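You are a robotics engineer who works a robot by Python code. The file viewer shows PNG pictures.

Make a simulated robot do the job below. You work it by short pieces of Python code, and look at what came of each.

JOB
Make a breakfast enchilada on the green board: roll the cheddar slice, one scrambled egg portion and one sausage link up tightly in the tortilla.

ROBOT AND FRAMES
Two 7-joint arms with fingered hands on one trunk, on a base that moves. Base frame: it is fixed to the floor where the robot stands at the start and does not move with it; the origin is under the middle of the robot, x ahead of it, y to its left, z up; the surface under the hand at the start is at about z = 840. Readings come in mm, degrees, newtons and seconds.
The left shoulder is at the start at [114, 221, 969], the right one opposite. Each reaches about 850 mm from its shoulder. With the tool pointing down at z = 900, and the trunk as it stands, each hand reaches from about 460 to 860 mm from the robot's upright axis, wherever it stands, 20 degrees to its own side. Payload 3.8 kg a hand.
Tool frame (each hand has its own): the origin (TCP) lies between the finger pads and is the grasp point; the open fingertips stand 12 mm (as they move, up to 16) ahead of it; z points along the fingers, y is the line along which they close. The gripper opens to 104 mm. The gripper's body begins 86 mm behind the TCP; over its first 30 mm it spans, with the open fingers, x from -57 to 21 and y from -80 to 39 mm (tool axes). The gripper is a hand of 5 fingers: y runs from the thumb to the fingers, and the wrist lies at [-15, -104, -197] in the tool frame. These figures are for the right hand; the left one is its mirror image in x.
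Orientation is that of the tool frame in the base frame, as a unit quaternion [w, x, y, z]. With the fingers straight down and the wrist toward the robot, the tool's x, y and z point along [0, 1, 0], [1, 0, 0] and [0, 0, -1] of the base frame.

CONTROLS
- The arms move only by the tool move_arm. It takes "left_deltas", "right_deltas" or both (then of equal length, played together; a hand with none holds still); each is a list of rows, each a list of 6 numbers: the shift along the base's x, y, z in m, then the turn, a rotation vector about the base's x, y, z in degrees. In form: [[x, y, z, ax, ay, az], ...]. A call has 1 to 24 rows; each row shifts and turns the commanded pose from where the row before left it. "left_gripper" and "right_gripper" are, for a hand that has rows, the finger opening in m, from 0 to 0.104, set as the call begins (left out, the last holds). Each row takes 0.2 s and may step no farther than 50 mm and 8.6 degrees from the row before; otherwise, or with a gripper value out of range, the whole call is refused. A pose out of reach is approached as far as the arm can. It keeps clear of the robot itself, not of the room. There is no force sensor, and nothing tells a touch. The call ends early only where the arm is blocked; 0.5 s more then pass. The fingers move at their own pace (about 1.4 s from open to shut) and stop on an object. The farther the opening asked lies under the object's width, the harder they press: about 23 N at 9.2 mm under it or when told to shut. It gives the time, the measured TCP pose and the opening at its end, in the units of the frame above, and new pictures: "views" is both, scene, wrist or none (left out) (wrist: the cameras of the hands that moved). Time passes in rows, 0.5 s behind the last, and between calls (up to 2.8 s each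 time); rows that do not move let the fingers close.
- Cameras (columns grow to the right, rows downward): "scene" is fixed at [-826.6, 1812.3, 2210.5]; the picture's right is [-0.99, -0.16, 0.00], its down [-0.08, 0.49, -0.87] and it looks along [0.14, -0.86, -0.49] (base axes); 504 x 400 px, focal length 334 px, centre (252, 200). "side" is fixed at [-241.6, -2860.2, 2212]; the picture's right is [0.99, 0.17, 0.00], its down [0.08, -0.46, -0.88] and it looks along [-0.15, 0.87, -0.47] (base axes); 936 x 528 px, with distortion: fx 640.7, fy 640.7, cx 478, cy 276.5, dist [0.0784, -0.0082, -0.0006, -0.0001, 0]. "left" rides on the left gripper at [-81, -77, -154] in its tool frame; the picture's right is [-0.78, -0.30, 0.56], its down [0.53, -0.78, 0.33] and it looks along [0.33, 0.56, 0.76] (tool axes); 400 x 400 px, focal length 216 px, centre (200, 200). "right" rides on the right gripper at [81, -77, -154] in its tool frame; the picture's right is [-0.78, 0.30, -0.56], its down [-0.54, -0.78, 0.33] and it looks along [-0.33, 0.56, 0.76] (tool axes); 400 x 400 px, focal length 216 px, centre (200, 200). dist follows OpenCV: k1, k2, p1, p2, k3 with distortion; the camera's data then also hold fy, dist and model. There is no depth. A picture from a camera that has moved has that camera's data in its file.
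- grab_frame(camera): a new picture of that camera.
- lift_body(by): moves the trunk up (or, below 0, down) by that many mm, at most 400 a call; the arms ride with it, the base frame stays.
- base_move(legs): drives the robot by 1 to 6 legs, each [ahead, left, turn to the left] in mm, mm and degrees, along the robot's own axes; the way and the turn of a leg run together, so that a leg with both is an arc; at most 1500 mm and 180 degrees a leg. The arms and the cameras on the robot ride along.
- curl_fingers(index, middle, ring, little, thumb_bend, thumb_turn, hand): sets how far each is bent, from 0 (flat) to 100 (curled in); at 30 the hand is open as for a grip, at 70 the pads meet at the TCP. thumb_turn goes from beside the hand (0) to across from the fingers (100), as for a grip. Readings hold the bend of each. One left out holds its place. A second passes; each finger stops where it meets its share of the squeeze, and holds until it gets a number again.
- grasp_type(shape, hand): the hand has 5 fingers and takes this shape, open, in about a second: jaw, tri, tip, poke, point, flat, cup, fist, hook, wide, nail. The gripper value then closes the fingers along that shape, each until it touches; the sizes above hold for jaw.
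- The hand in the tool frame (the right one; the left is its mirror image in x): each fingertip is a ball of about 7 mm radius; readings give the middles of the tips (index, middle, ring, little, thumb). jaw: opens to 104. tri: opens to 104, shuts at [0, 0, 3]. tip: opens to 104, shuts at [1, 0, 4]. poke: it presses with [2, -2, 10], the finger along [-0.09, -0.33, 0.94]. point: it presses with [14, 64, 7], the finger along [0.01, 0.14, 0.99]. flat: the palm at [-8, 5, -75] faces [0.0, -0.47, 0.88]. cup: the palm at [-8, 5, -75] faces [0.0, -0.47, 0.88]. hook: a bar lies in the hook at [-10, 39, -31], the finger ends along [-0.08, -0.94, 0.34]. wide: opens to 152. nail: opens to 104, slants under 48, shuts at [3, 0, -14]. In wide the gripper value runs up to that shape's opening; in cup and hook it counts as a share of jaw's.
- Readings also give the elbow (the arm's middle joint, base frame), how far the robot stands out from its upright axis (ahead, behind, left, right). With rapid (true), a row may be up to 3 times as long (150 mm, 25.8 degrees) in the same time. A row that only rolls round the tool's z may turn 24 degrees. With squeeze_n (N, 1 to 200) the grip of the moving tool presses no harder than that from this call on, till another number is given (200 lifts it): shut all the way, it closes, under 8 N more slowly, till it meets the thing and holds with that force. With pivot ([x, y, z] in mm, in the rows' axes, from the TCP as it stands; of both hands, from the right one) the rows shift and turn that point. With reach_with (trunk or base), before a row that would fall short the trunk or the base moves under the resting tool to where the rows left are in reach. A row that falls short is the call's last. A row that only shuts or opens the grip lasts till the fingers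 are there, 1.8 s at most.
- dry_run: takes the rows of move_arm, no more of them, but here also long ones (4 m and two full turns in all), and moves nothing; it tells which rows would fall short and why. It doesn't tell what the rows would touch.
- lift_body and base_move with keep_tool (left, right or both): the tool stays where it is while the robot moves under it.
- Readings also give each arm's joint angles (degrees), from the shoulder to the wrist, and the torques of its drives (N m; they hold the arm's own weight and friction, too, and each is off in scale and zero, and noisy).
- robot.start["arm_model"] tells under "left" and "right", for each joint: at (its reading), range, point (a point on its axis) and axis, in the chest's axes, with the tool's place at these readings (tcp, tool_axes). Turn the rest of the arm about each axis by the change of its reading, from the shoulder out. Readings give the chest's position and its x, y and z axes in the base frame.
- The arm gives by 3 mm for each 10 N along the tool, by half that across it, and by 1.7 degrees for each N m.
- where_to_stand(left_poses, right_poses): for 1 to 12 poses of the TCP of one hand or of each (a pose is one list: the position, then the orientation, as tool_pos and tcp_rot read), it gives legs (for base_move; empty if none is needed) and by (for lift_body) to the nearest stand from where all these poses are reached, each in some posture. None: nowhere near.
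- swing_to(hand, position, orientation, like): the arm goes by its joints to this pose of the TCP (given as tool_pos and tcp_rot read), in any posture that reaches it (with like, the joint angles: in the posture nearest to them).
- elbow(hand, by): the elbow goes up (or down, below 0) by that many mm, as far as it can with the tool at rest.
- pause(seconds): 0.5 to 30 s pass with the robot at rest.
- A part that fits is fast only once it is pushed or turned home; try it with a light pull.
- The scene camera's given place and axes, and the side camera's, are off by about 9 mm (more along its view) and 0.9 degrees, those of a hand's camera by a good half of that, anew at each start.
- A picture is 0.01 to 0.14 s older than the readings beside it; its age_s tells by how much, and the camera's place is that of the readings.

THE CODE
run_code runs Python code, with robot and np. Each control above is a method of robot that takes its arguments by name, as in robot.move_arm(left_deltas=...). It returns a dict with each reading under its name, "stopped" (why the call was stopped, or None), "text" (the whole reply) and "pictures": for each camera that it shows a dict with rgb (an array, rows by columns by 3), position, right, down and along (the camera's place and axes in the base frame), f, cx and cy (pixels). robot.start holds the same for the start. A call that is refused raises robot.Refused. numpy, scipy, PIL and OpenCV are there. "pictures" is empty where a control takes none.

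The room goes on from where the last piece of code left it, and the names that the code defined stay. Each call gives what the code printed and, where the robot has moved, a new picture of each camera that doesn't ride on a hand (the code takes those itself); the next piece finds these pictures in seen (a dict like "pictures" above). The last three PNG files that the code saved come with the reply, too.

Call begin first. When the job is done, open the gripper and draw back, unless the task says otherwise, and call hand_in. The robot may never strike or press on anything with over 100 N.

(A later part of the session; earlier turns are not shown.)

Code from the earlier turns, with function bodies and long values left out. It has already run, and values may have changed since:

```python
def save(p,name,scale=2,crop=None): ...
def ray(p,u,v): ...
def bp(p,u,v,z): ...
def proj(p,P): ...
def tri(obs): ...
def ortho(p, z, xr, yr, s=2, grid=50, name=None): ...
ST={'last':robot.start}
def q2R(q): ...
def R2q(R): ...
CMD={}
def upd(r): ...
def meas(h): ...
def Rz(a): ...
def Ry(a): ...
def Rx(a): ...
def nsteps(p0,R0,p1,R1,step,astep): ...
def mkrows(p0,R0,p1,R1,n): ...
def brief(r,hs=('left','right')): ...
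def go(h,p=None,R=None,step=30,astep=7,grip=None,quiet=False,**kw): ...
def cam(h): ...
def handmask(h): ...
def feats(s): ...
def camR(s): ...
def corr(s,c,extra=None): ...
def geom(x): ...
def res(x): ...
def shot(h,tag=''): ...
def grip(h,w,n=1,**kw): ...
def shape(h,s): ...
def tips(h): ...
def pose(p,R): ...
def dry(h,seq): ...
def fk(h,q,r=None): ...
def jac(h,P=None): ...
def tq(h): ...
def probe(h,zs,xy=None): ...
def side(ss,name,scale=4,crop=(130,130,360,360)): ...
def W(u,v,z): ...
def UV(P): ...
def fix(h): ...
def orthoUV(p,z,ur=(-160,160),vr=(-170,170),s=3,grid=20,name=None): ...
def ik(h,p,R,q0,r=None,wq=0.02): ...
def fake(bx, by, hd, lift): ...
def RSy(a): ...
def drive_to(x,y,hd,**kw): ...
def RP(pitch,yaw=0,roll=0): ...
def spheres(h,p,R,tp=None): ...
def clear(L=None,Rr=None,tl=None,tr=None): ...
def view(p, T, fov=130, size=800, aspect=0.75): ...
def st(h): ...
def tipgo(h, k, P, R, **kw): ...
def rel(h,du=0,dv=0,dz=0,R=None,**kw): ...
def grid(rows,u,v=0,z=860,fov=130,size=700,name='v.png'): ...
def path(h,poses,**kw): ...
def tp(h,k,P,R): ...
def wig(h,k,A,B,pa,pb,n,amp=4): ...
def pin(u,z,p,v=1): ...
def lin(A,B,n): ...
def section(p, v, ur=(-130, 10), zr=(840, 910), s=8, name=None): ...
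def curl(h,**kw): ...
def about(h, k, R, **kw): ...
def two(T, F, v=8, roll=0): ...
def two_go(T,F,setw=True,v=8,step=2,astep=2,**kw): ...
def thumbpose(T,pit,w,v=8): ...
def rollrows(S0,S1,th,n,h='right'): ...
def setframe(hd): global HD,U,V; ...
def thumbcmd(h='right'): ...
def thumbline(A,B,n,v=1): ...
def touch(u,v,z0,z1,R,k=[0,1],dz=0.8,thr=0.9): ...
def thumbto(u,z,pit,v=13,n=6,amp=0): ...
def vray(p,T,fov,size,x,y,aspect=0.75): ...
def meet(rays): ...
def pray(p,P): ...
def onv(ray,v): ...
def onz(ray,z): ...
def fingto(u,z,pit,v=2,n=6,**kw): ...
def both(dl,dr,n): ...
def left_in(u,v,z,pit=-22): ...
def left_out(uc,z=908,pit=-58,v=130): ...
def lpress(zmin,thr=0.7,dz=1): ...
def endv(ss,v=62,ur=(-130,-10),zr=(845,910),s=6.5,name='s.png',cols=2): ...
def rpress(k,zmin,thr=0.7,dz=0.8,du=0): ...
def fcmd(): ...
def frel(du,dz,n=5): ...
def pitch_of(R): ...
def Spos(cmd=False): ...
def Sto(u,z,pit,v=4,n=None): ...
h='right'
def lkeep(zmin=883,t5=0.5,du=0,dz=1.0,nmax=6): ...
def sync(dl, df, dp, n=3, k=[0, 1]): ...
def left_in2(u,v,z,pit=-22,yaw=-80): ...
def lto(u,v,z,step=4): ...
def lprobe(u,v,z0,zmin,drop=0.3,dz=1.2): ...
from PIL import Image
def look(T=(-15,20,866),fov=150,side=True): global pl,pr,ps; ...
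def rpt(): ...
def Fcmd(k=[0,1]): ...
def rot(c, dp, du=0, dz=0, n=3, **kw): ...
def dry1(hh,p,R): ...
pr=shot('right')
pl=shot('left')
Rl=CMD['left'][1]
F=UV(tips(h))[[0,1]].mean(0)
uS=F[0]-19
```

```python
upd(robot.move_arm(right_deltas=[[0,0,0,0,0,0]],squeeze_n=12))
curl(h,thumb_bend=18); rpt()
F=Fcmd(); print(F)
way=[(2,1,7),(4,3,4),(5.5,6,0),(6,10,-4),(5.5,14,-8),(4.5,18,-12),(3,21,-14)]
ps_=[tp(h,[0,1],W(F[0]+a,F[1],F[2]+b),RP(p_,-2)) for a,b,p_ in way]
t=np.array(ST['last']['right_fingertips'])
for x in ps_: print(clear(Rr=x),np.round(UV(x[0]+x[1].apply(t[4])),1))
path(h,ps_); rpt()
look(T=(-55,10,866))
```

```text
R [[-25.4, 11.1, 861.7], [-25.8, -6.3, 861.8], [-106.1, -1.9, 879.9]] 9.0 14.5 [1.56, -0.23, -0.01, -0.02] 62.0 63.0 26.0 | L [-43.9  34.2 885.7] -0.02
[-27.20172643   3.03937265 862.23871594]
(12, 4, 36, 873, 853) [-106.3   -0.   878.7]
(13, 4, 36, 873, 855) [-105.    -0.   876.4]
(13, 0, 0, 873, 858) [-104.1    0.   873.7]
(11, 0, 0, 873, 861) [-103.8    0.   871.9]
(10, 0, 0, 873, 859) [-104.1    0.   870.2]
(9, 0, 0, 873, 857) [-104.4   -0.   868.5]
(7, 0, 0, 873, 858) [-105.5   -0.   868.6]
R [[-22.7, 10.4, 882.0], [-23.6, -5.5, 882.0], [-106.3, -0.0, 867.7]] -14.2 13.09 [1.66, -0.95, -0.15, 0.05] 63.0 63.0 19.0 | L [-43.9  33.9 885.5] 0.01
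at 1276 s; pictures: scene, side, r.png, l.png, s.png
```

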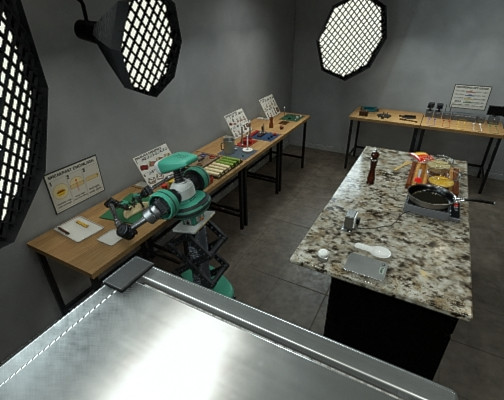

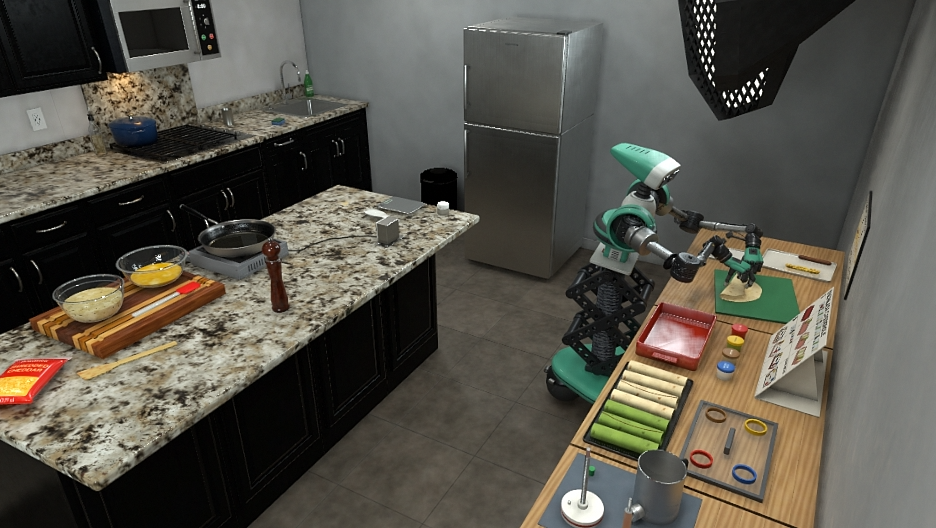

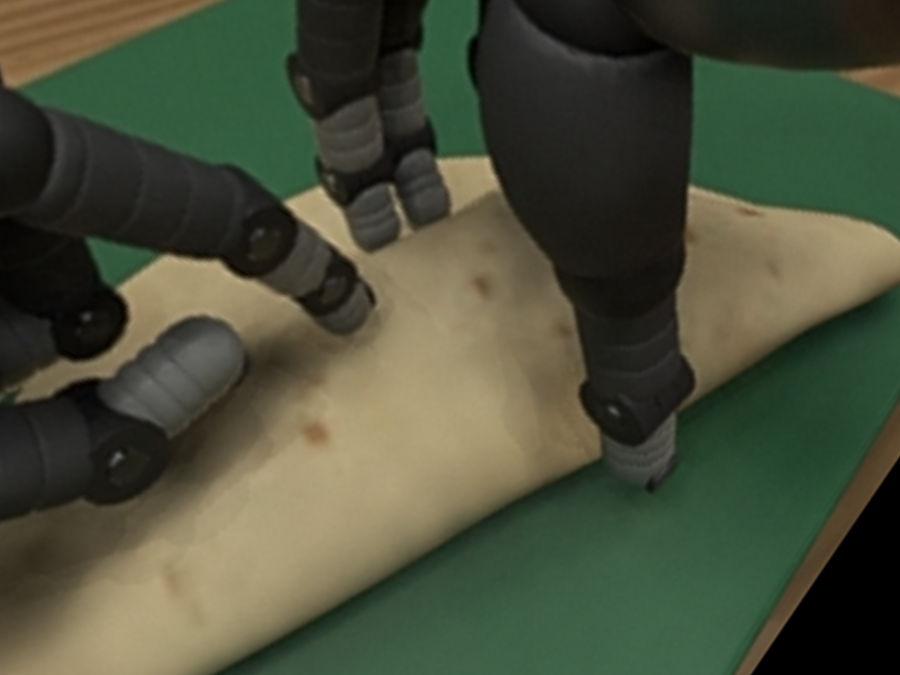

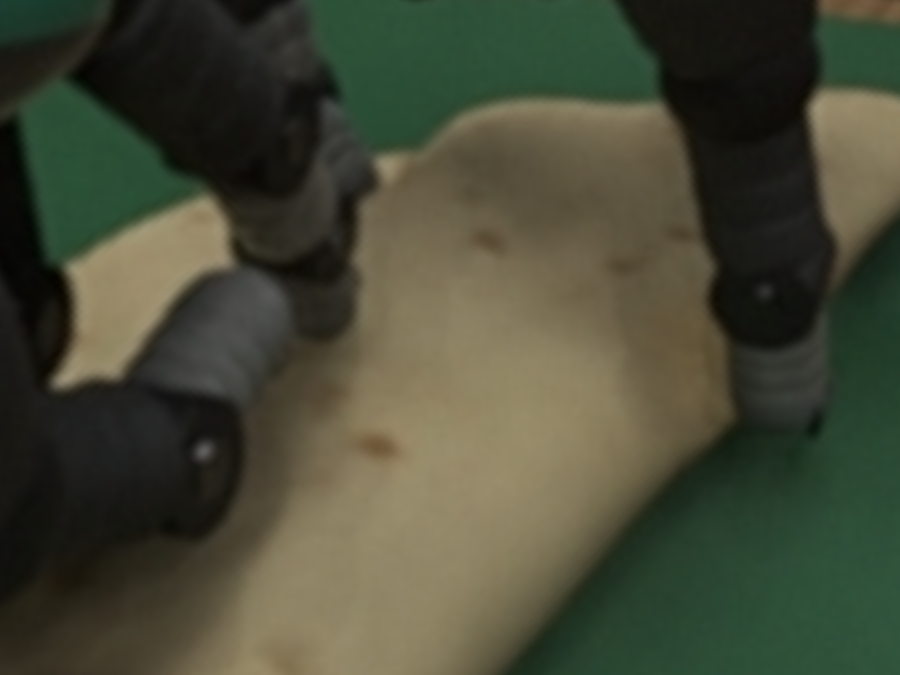

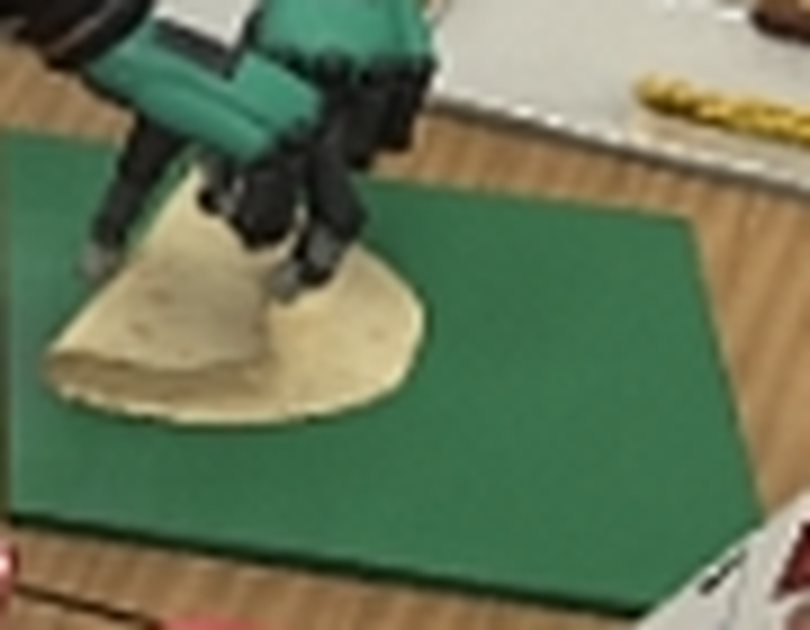

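```python
curl(h,index=45,middle=45); rpt(); print(ST['last']['right_fingertips'])
x=tp(h,[0,1],W(-25.5,3,885),RP(-14,-2)); t=np.array(ST['last']['right_fingertips'])
print(clear(Rr=x),np.round(UV(x[0]+x[1].apply(t[4])),1))
go(h,*x,step=5,quiet=True); rpt()
curl(h,thumb_bend=42); rpt(); print(ST['last']['right_fingertips'])
look(T=(-55,10,866))
```

```text
R [[-6.7, 10.7, 885.7], [-7.5, -6.5, 886.8], [-106.5, -0.7, 867.6]] -14.2 13.71 [1.77, -0.9, -0.09, 0.0] 50.0 49.0 19.0 | L [-43.1  33.7 886.4] -0.12
[[6.4, 33.4, 4.3], [-10.8, 33.4, 3.1], [-24.7, -5.0, -64.4], [-36.8, -6.4, -69.8], [-8.1, -67.4, -2.7]]
(6, 0, 0, 874, 856) [-1.250e+02  6.000e-01  8.668e+02]
R [[-19.1, 9.1, 885.9], [-20.6, -8.4, 885.9], [-125.1, -1.5, 865.7]] -14.3 13.16 [1.8, -0.93, -0.18, 0.03] 45.0 45.0 19.0 | L [-44.3  34.2 885.7] -0.09
R [[-19.0, 9.3, 886.0], [-20.5, -8.1, 886.0], [-102.0, 0.7, 865.9]] -14.3 13.41 [1.9, -1.01, -0.08, 0.01] 45.0 45.0 40.0 | L [-43.7  34.9 886.1] -0.08
[[6.3, 39.9, 3.9], [-11.2, 39.0, 3.6], [-24.7, -5.0, -64.4], [-36.8, -6.4, -69.8], [-5.1, -45.2, 3.0]]
at 1279 s; pictures: scene, side, r.png, l.png, s.png
```

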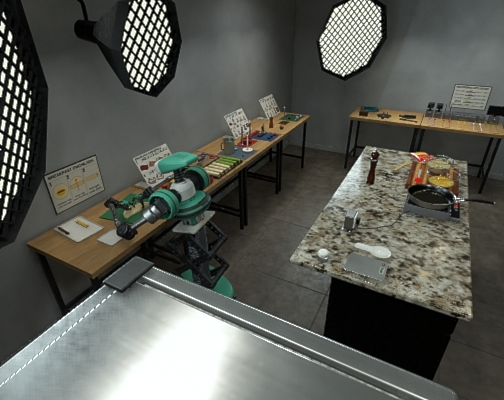

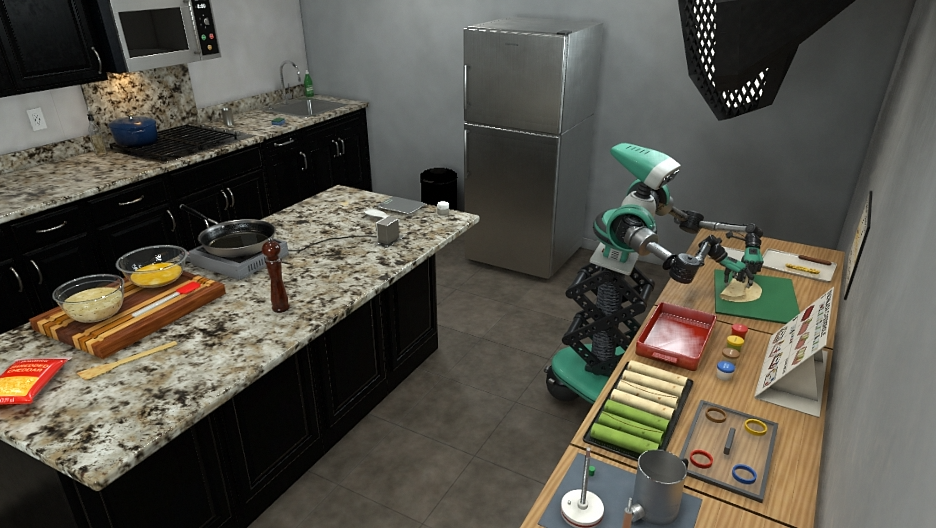

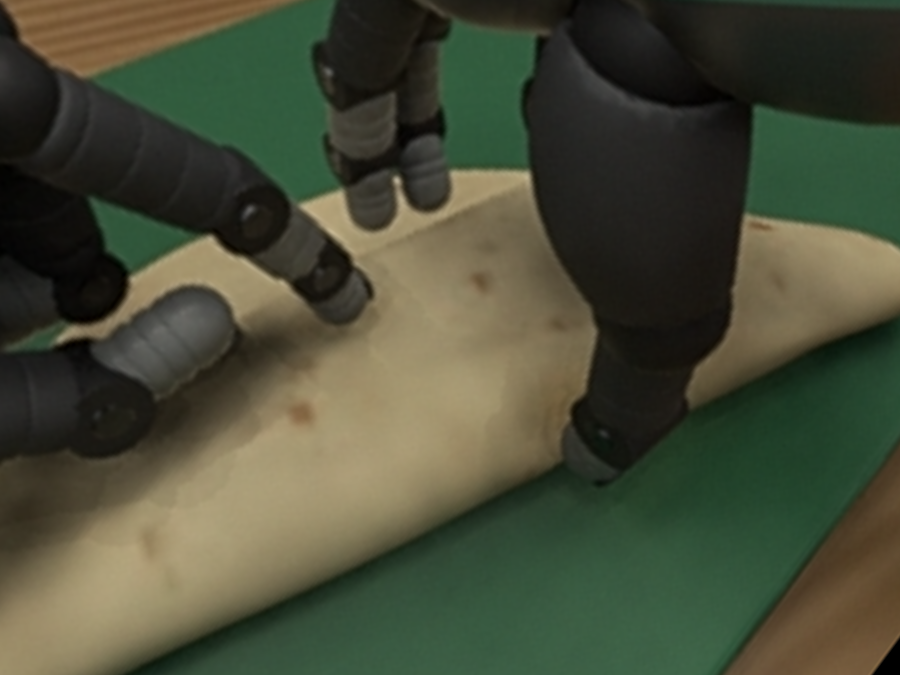

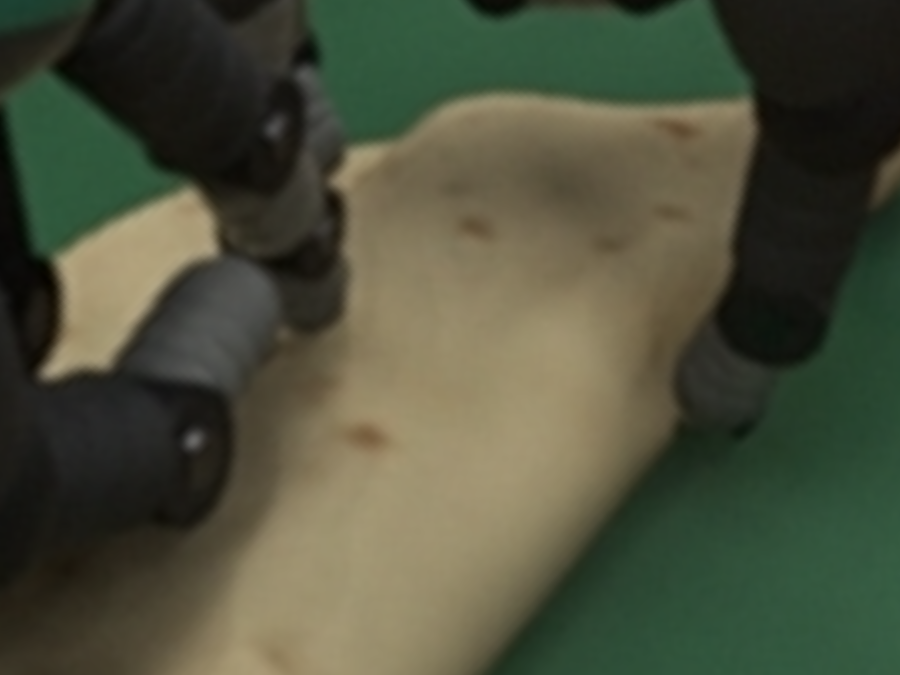

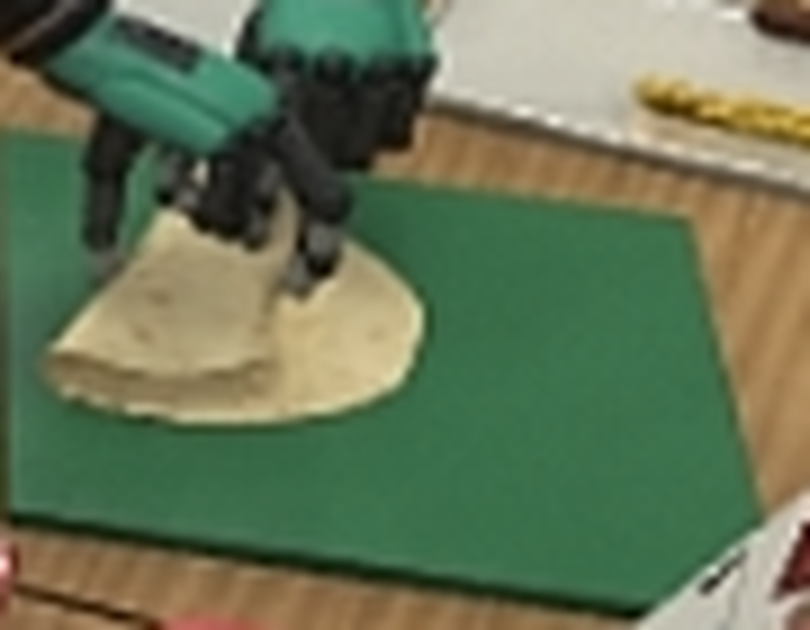

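```python
def fgo(u,z,pit,yaw=-2,v=2.5,step=3,**kw):
    # put measured fingertips (index+middle) at (u,v,z), compensating the standing error
    e=UV(tips(h))[[0,1]].mean(0)-Fcmd()
    go(h,*tp(h,[0,1],W(u-e[0],v-e[1],z-e[2]),RP(pit,yaw)),step=step,astep=2.5,quiet=True,**kw); rpt()
fgo(-26,885,-14.5)
curl(h,thumb_bend=47); rpt()
fgo(-30.5,884,-17,squeeze_n=5)
fgo(-31.5,882.5,-17)
curl(h,thumb_bend=51); rpt()
look(T=(-55,10,866))
```

```text
R [[-23.7, 13.5, 885.3], [-25.2, -4.0, 885.2], [-104.9, 6.2, 865.7]] -14.4 12.58 [1.49, -0.86, -0.03, -0.05] 45.0 45.0 41.0 | L [-44.1  33.9 886.8] -0.14
R [[-23.6, 13.4, 885.0], [-25.1, -4.0, 885.0], [-101.2, 5.7, 866.8]] -14.2 13.01 [1.65, -0.98, -0.03, -0.02] 45.0 45.0 44.0 | L [-44.   33.9 886.7] -0.05
R [[-30.6, 10.3, 885.4], [-32.0, -6.4, 885.9], [-105.7, 3.5, 863.4]] -17.1 12.2 [1.87, -0.92, -0.3, 0.01] 45.0 45.0 44.0 | L [-44.1  34.  886.5] -0.04
R [[-30.0, 10.9, 882.9], [-31.4, -5.8, 883.5], [-104.2, 3.4, 862.9]] -16.8 11.15 [1.23, -0.75, 0.06, -0.03] 45.0 45.0 48.0 | L [-44.8  34.4 886. ] 0.07
R [[-29.6, 11.3, 881.9], [-31.0, -5.4, 882.5], [-98.4, 6.0, 862.0]] -16.8 12.3 [1.47, -0.66, -0.16, -0.09] 45.0 45.0 50.0 | L [-43.8  34.1 885.6] -0.01
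at 1286 s; pictures: scene, side, r.png, l.png, s.png
```

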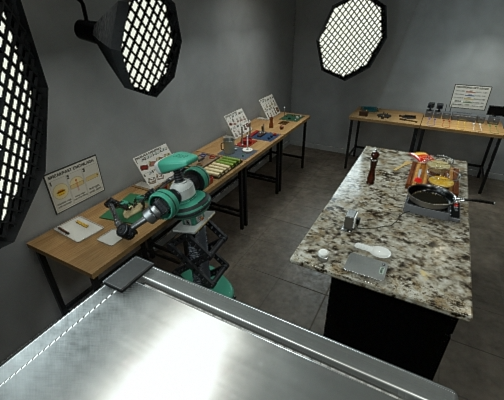

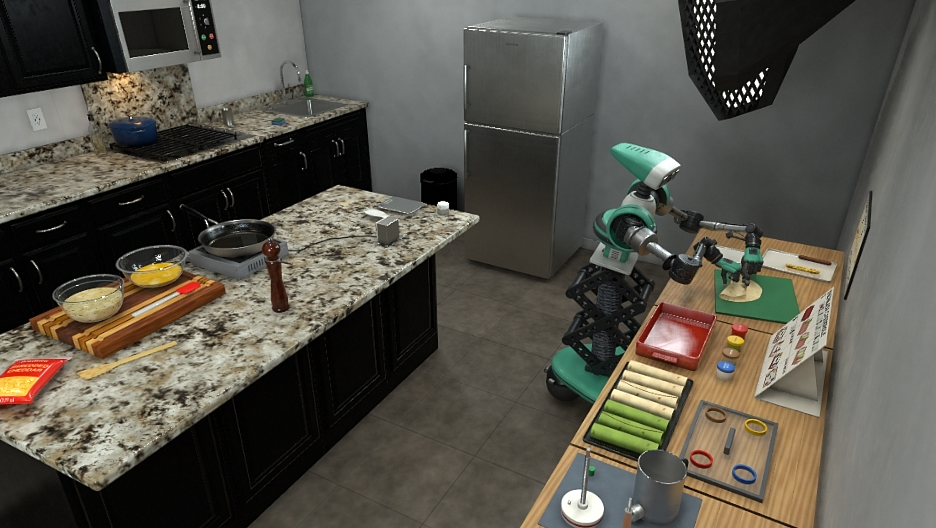

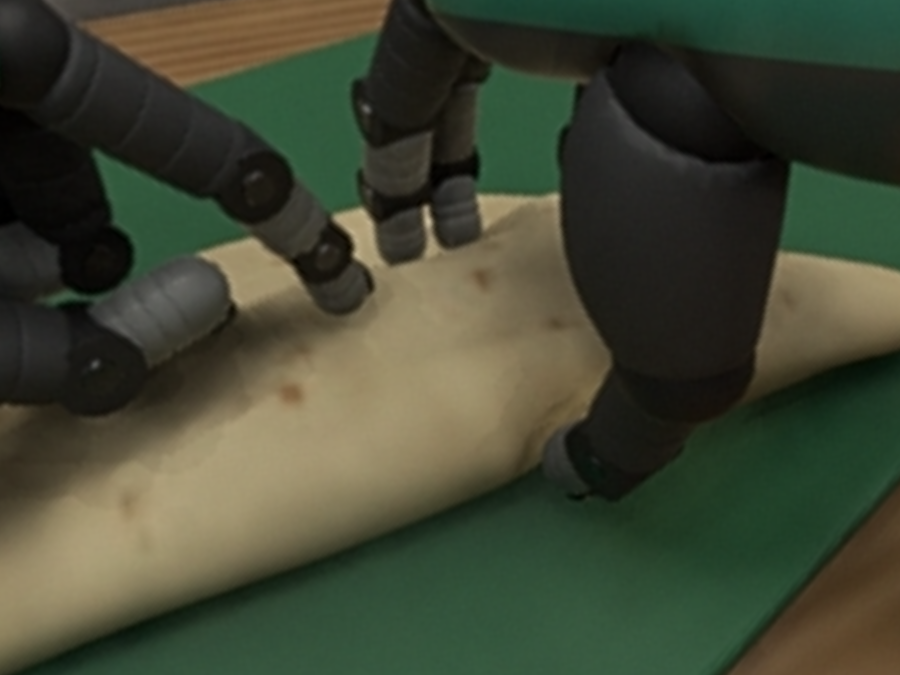

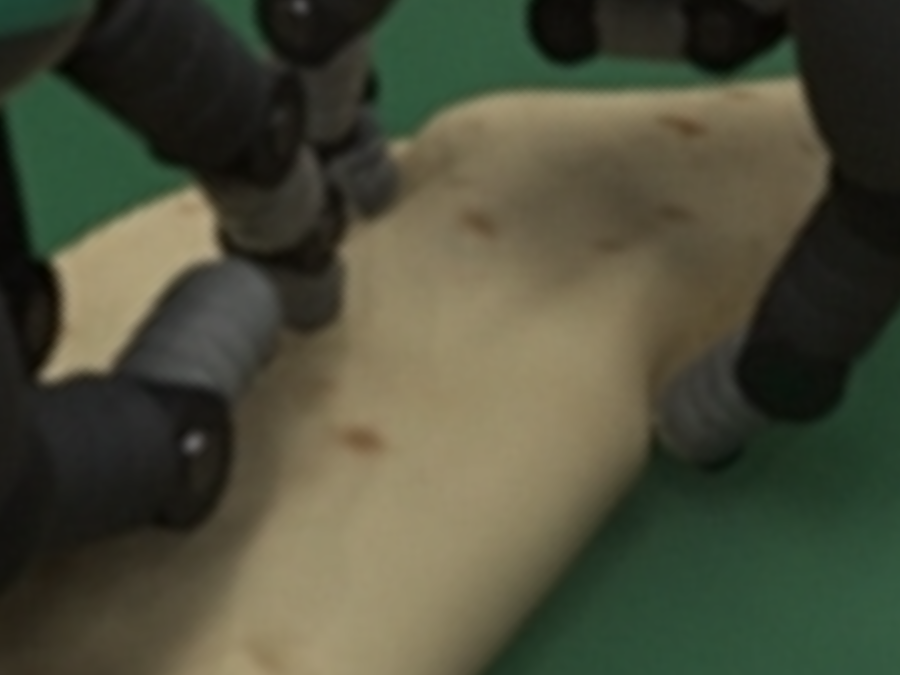

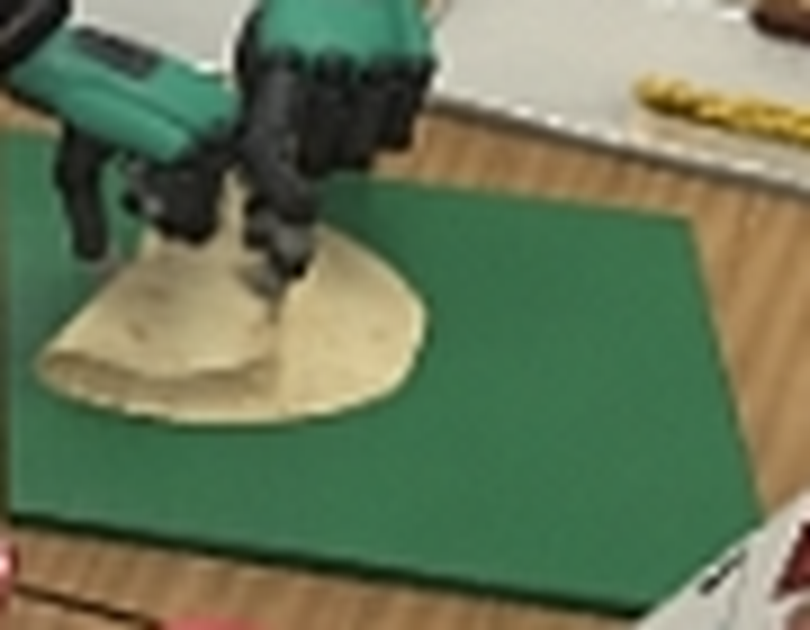

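```python
rel(h,du=-0.5,dz=-1.0,step=2,quiet=True); rpt()
for b in (55,60):
    curl(h,thumb_bend=b); rpt()
rel('left',dz=3,step=1.5,quiet=True); rpt()
rel('left',dz=4,step=2,quiet=True); rpt()
look(T=(-55,10,866))
```

```text
R [[-29.8, 11.3, 881.5], [-31.3, -5.3, 882.1], [-100.2, 6.9, 861.9]] -16.8 11.34 [1.85, -0.65, -0.19, -0.01] 45.0 45.0 51.0 | L [-44.   35.1 886.1] 0.17
R [[-29.8, 10.6, 880.5], [-31.2, -7.5, 880.6], [-96.8, 4.9, 861.2]] -16.8 12.33 [0.95, -0.87, 0.02, 0.02] 44.0 44.0 52.0 | L [-42.5  35.1 883.5] 0.27
R [[-29.9, 10.7, 880.8], [-30.7, -7.0, 881.6], [-95.4, 5.9, 862.5]] -16.8 11.94 [0.77, -0.98, 0.0, 0.02] 44.0 44.0 58.0 | L [-42.4  36.6 885.4] 0.44
R [[-29.8, 10.6, 880.8], [-30.6, -7.1, 881.6], [-95.3, 5.8, 862.5]] -16.8 12.27 [0.9, -1.0, 0.01, 0.04] 44.0 44.0 59.0 | L [-42.8  35.6 888.2] 0.55
R [[-28.9, 11.7, 881.1], [-30.9, -5.3, 881.4], [-95.6, 7.6, 862.3]] -16.8 11.89 [1.12, -0.63, -0.18, 0.02] 43.0 44.0 60.0 | L [-42.9  33.7 888.9] 0.74
at 1291 s; pictures: scene, side, r.png, l.png, s.png
```

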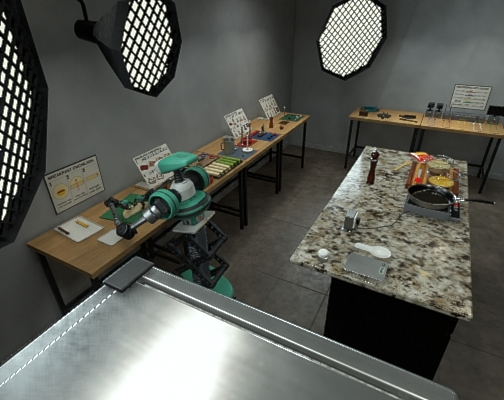

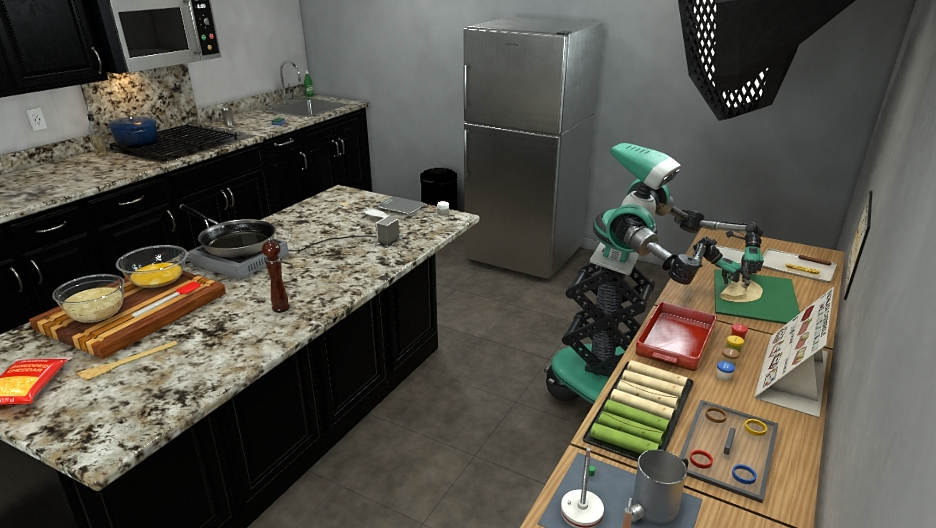

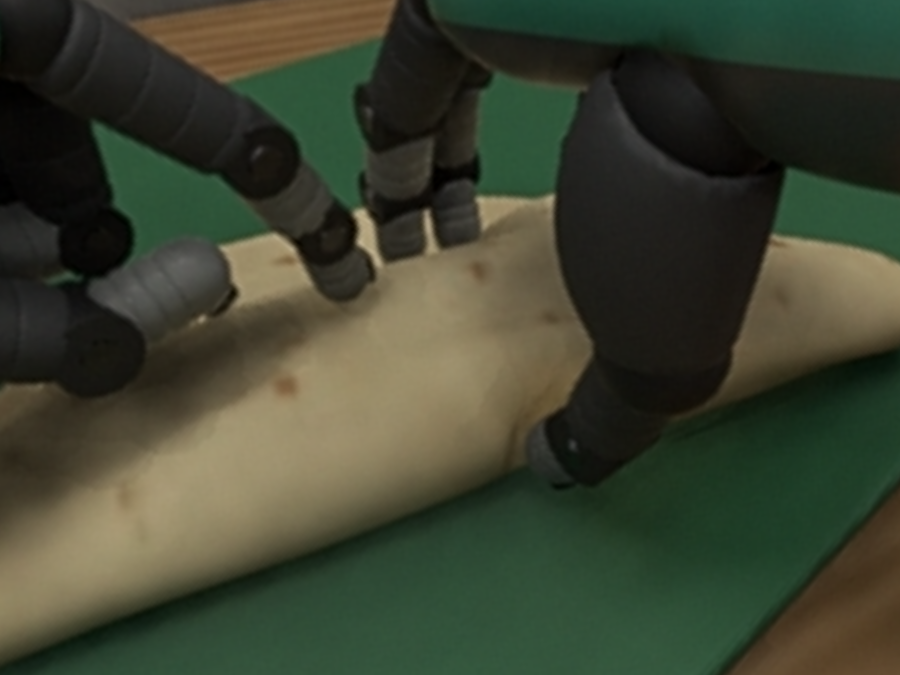

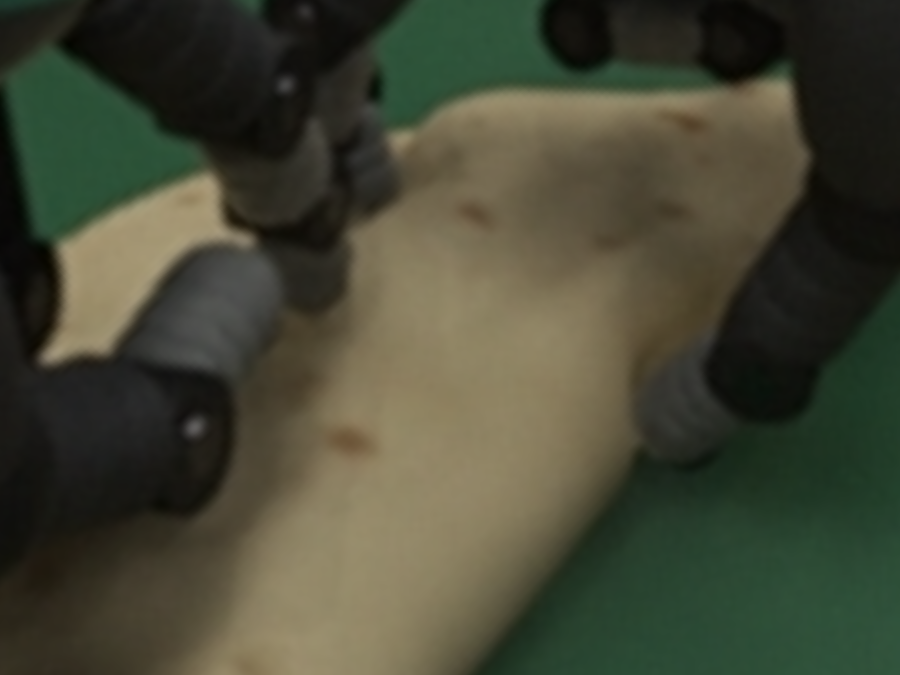

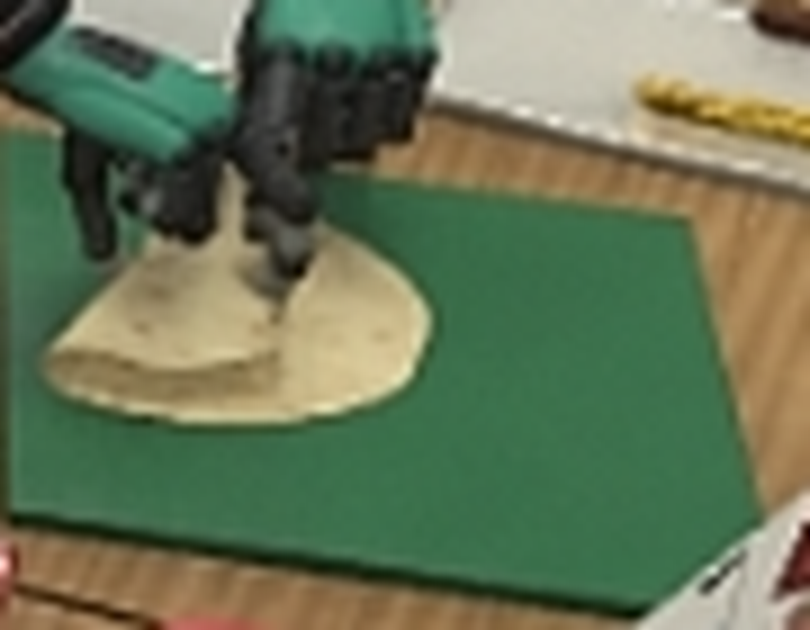

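```python
curl(h,thumb_bend=64); rpt()
lto(-45,55,908,step=7); lto(-50,95,945,step=10); print(clear())
SC=np.array([-43.,866.5])
def tumble(dp,n=4,adv=0.15,dz=0):
    global SC
    rot(tuple(SC),dp,du=adv*dp,dz=dz,n=n); SC=SC+np.array([adv*dp,dz])
tumble(12); tumble(12)
print(clear())
look(T=(-50,10,875))
```

```text
R [[-29.1, 11.8, 881.4], [-30.8, -5.2, 882.5], [-94.8, 6.9, 861.8]] -16.8 11.57 [0.83, -0.74, -0.04, -0.03] 43.0 43.0 62.0 | L [-43.1  33.2 888. ] 0.75
(57, 0, 6, 934, 849)
R [[-24.9, 10.5, 879.7], [-26.7, -5.8, 879.1], [-94.8, 4.9, 870.9]] -5.1 12.81 [1.45, -0.5, -0.03, -0.01] 44.0 44.0 36.0 | L [-46.2  95.1 942.2] 0.77
R [[-20.4, 10.7, 875.8], [-21.6, -6.6, 875.7], [-89.8, 4.3, 881.7]] 6.8 14.22 [1.26, -0.33, -0.03, 0.01] 44.0 45.0 36.0 | L [-46.2  95.  942.1] 0.78
(55, 0, 40, 934, 864)
at 1298 s; pictures: scene, side, r.png, l.png, s.png
```

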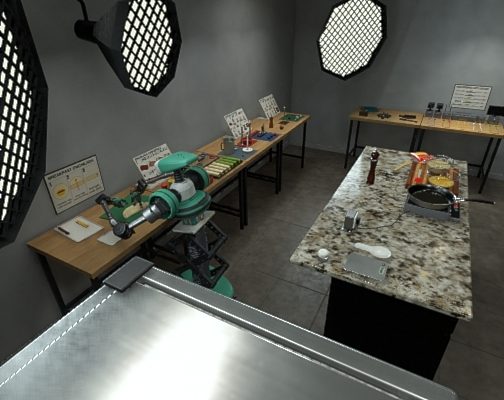

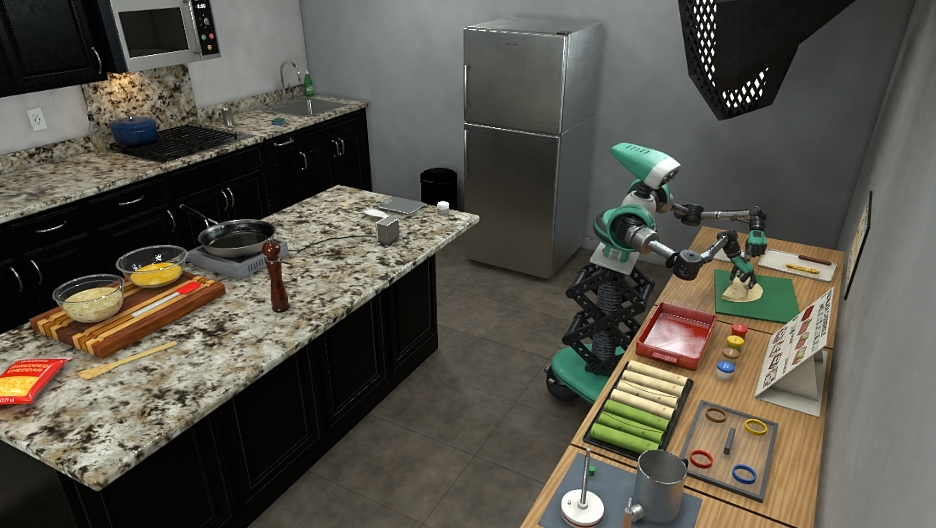

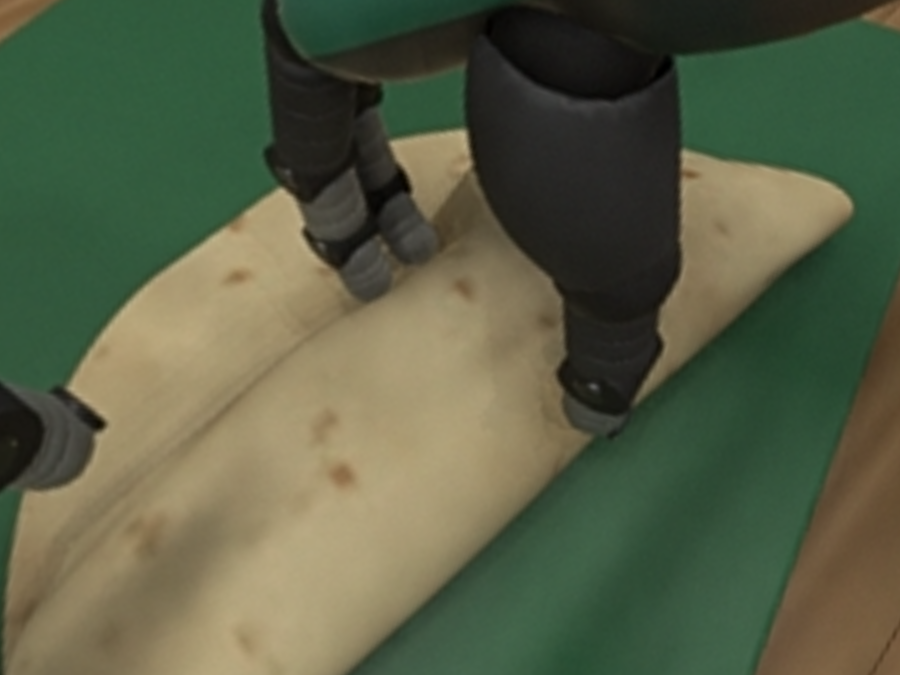

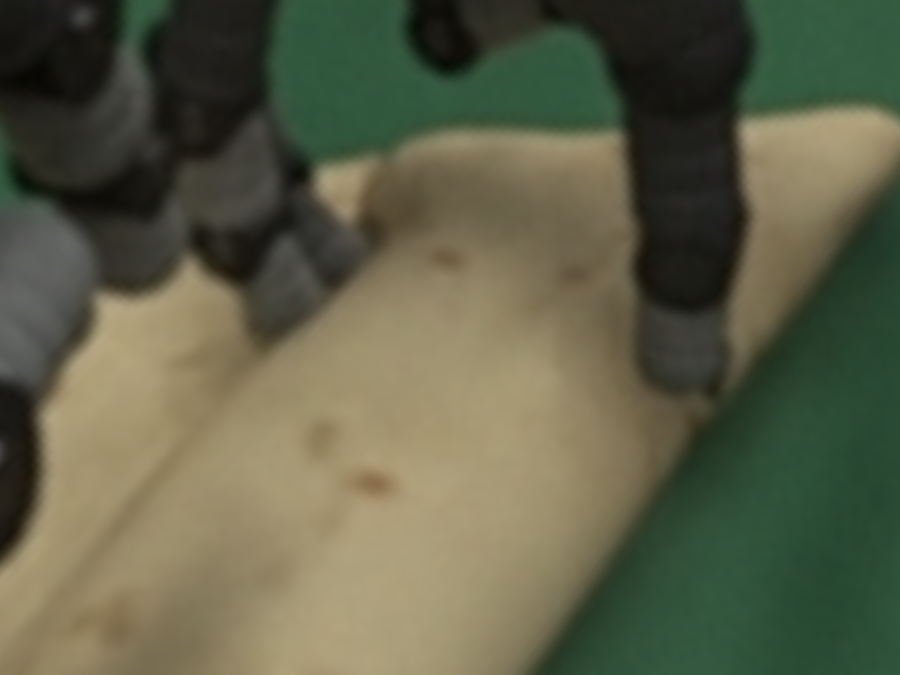

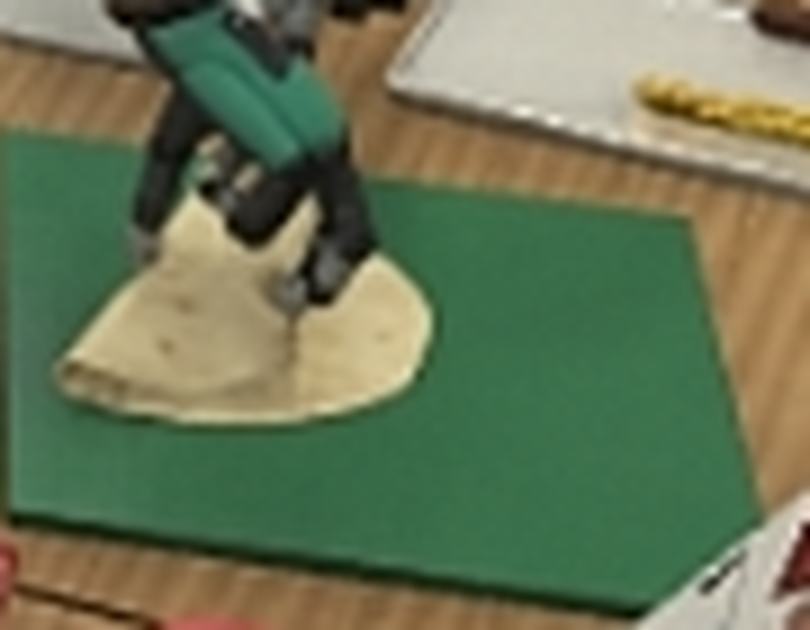

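```python
st('right'); print(ST['last']['right_fingertips'],ST['last']['right_bend'])
a=orthoUV(pr,853,ur=(-130,70),vr=(-150,160),s=3,name='a.png')
b=orthoUV(pl,866,ur=(-130,70),vr=(-150,160),s=3,name='b.png')
Image.fromarray(pl['rgb']).resize((900,900),Image.LANCZOS).save('c.png')
print(UV(pr['position']),UV(pl['position']))
```

```text
right tcp [-59.8   5.4 884.7] err [ 2.4 -1.2  1.9] w 54.6 tips [[-20.4, 10.7, 875.8], [-21.6, -6.6, 875.7], [-57.9, -18.6, 949.5], [-89.8, 4.3, 881.7]] tq [14.22, -0.27, 7.38, 1.26, -0.33, -0.03, 0.01] elb [ 183. -508. 1076.]
[[6.6, 40.0, 4.1], [-10.7, 39.4, 4.5], [-24.7, -5.0, -64.4], [-36.8, -6.4, -69.8], [-2.0, -29.4, 6.5]] [44.0, 45.0, 100.0, 100.0, 36.0, 100.0]
[-121.90449976   92.40933704 1045.50469336] [-149.97600504  247.84942713 1057.98443927]
at 1298 s; pictures: a.png, b.png, c.png
```

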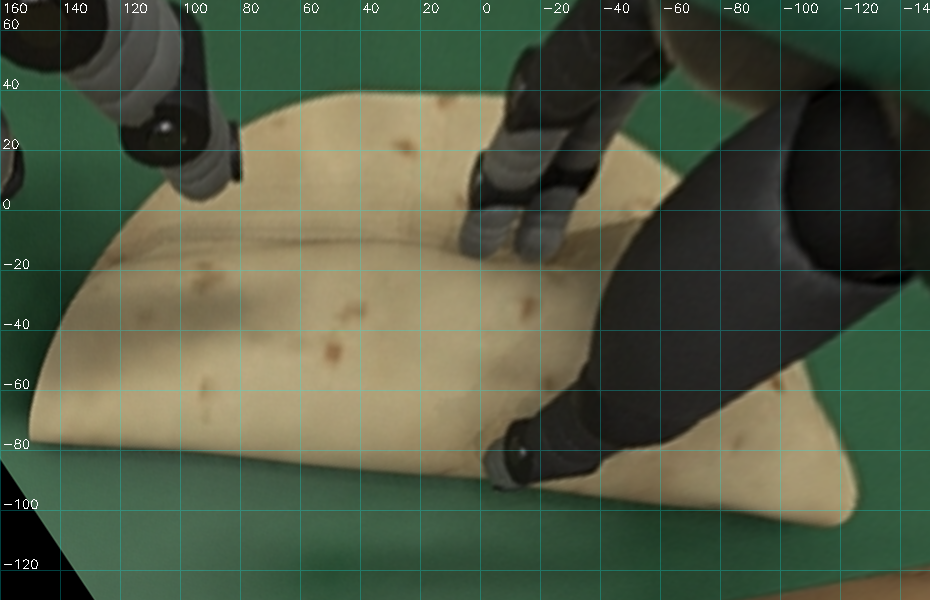

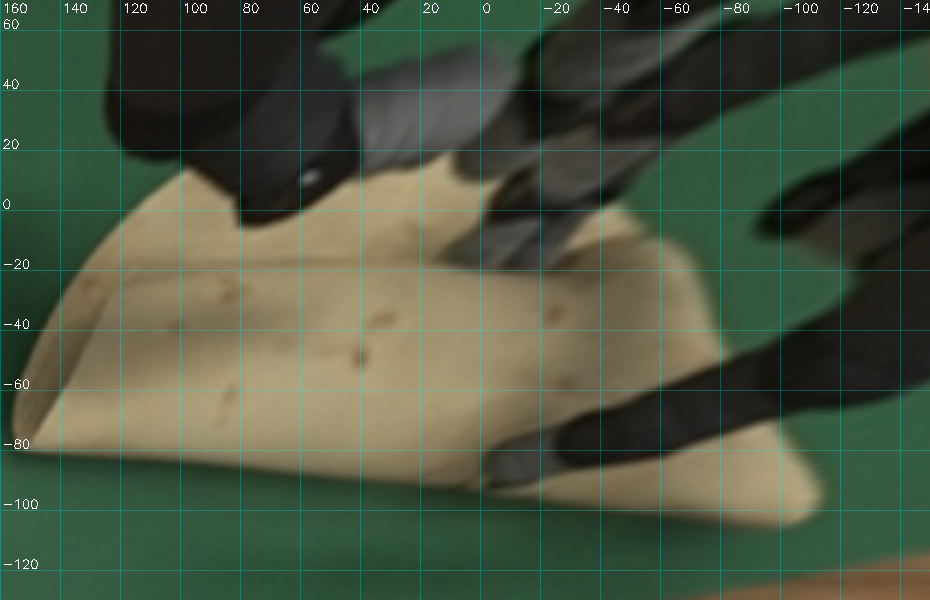

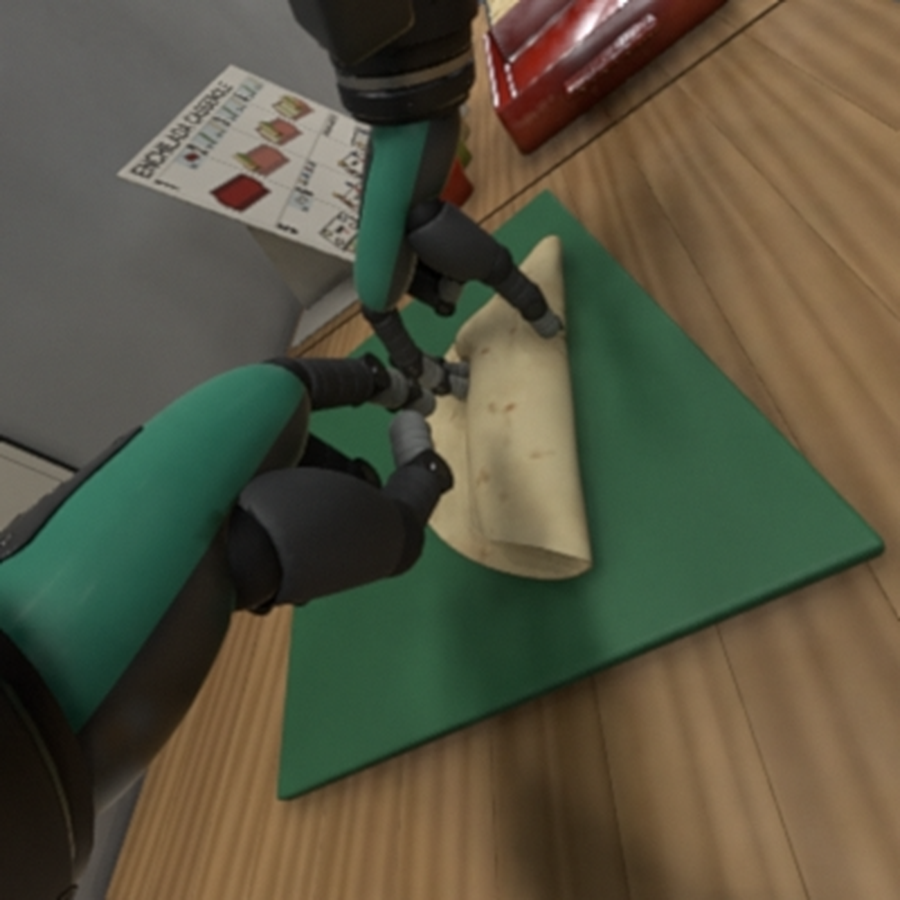

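```python
lto(-40,55,908,step=10); lto(-39,40,897,step=6)
P=lprobe(-38.5,34,892,882,drop=0.45,dz=1.5)
rpt()
for u_,z_,pit in ((-130,885,-30),(-130,885,-35),(-110,885,-32),(-30,885,-32),(70,885,-32),(-130,940,-32)):
    print(u_,z_,pit,dry1(h,W(u_,18,z_),RP(pit,-3)))
```

```text
-38.5 [(-38.8, 890.1, -0.13), (-38.7, 890.0, -0.05), (-39.2, 887.9, -0.08), (-39.3, 887.8, -0.06), (-39.5, 885.8, -0.02), (-39.6, 885.5, 0.25), (-39.4, 886.0, 0.68)]
R [[-20.7, 10.9, 875.6], [-21.9, -6.4, 875.5], [-90.1, 4.3, 881.4]] 6.7 13.84 [1.61, -0.26, 0.06, 0.04] 44.0 45.0 36.0 | L [-39.4  34.3 886. ] 0.0
-130 885 -30 every row is in reach right fingertips at the last pose, as now bent (base frame): [[422.0, -227.0, 901.0], [416.0, -243.0, 901.0], [342.0, -230.0, 938.0], [334.0, -240.0, 942.0], [364.0, -214.0, 865.0]]
-130 885 -35 every row is in reach right fingertips at the last pose, as now bent (base frame): [[420.0, -227.0, 904.0], [414.0, -243.0, 904.0], [338.0, -229.0, 935.0], [330.0, -239.0, 938.0], [366.0, -215.0, 863.0]]
-110 885 -32 every row is in reach right fingertips at the last pose, as now bent (base frame): [[440.0, -233.0, 903.0], [434.0, -249.0, 903.0], [359.0, -236.0, 937.0], [351.0, -246.0, 941.0], [383.0, -220.0, 864.0]]
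-30 885 -32 every row is in reach right fingertips at the last pose, as now bent (base frame): [[516.0, -258.0, 903.0], [510.0, -274.0, 903.0], [435.0, -261.0, 937.0], [427.0, -271.0, 941.0], [459.0, -245.0, 864.0]]
70 885 -32 every row is in reach right fingertips at the last pose, as now bent (base frame): [[611.0, -289.0, 903.0], [605.0, -305.0, 903.0], [530.0, -291.0, 937.0], [523.0, -301.0, 941.0], [555.0, -276.0, 864.0]]
-130 940 -32 every row is in reach right fingertips at the last pose, as now bent (base frame): [[421.0, -227.0, 958.0], [415.0, -243.0, 958.0], [340.0, -230.0, 992.0], [333.0, -240.0, 996.0], [365.0, -214.0, 919.0]]
at 1306 s; pictures: scene, side
```

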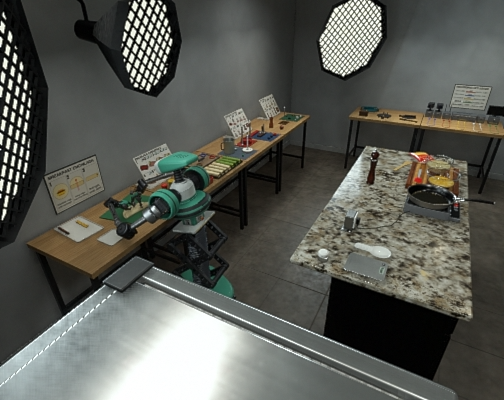

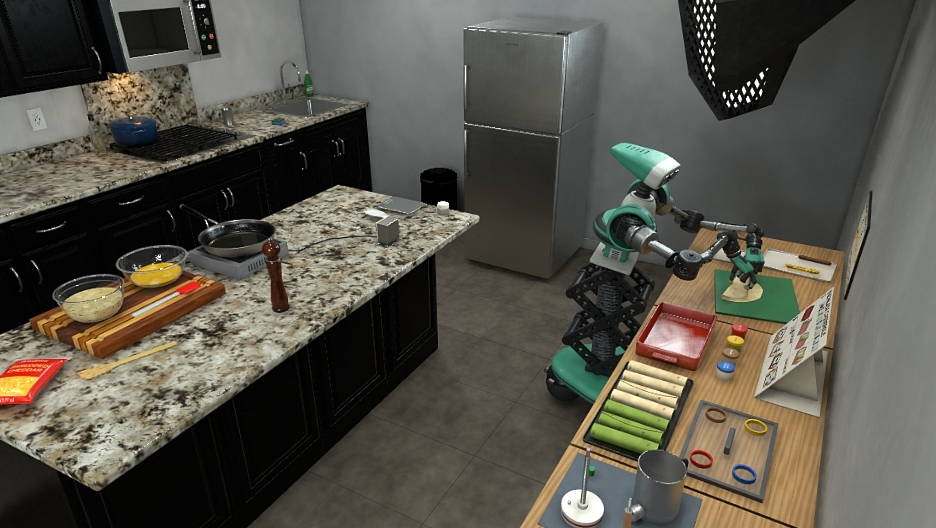

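```python
for u_,z_,pit in ((-115,815,-30),(-115,815,-34),(0,815,-30),(90,815,-30),(-140,870,-30)):
    print(u_,z_,pit,dry1(h,W(u_,18,z_),RP(pit,-3))[:150])
upd(robot.move_arm(right_deltas=[[0,0,0,0,0,0]],squeeze_n=12))
curl(h,thumb_bend=40); rpt()
rel(h,du=3,dz=3,step=2,quiet=True); rpt()
rel(h,dz=35,dv=-6,step=6,quiet=True); rpt(); print(clear())
look(T=(-50,10,870))
```

```text
-115 815 -30 every row is in reach right fingertips at the last pose, as now bent (base frame): [[436.0, -232.0, 831.0], [430.0, -248.0, 831.0], [356.0, -235.0, 86
-115 815 -34 every row is in reach right fingertips at the last pose, as now bent (base frame): [[434.0, -231.0, 834.0], [428.0, -247.0, 834.0], [352.0, -233.0, 86
0 815 -30 every row is in reach right fingertips at the last pose, as now bent (base frame): [[545.0, -267.0, 831.0], [539.0, -283.0, 831.0], [465.0, -270.0, 86
90 815 -30 every row is in reach right fingertips at the last pose, as now bent (base frame): [[631.0, -295.0, 831.0], [625.0, -311.0, 831.0], [551.0, -298.0, 86
-140 870 -30 every row is in reach right fingertips at the last pose, as now bent (base frame): [[412.0, -224.0, 887.0], [406.0, -240.0, 886.0], [332.0, -227.0, 92
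R [[-20.1, 10.5, 875.7], [-22.0, -6.6, 875.7], [-106.6, 2.3, 886.5]] 6.7 13.85 [1.49, -0.33, 0.03, -0.05] 44.0 45.0 40.0 | L [-39.3  33.9 886.3] -0.07
R [[-16.6, 10.8, 876.1], [-19.1, -7.2, 877.0], [-103.0, 2.6, 887.1]] 6.9 14.58 [1.61, -0.65, 0.05, 0.04] 45.0 45.0 40.0 | L [-38.8  34.8 886.1] -0.09
R [[-15.7, 5.9, 911.1], [-18.2, -12.1, 912.0], [-102.1, -2.2, 922.1]] 6.9 14.95 [1.1, -0.51, -0.01, 0.01] 45.0 45.0 40.0 | L [-39.1  35.3 885.8] -0.07
(20, 1, 0, 873, 902)
at 1310 s; pictures: scene, side, r.png, l.png, s.png
```

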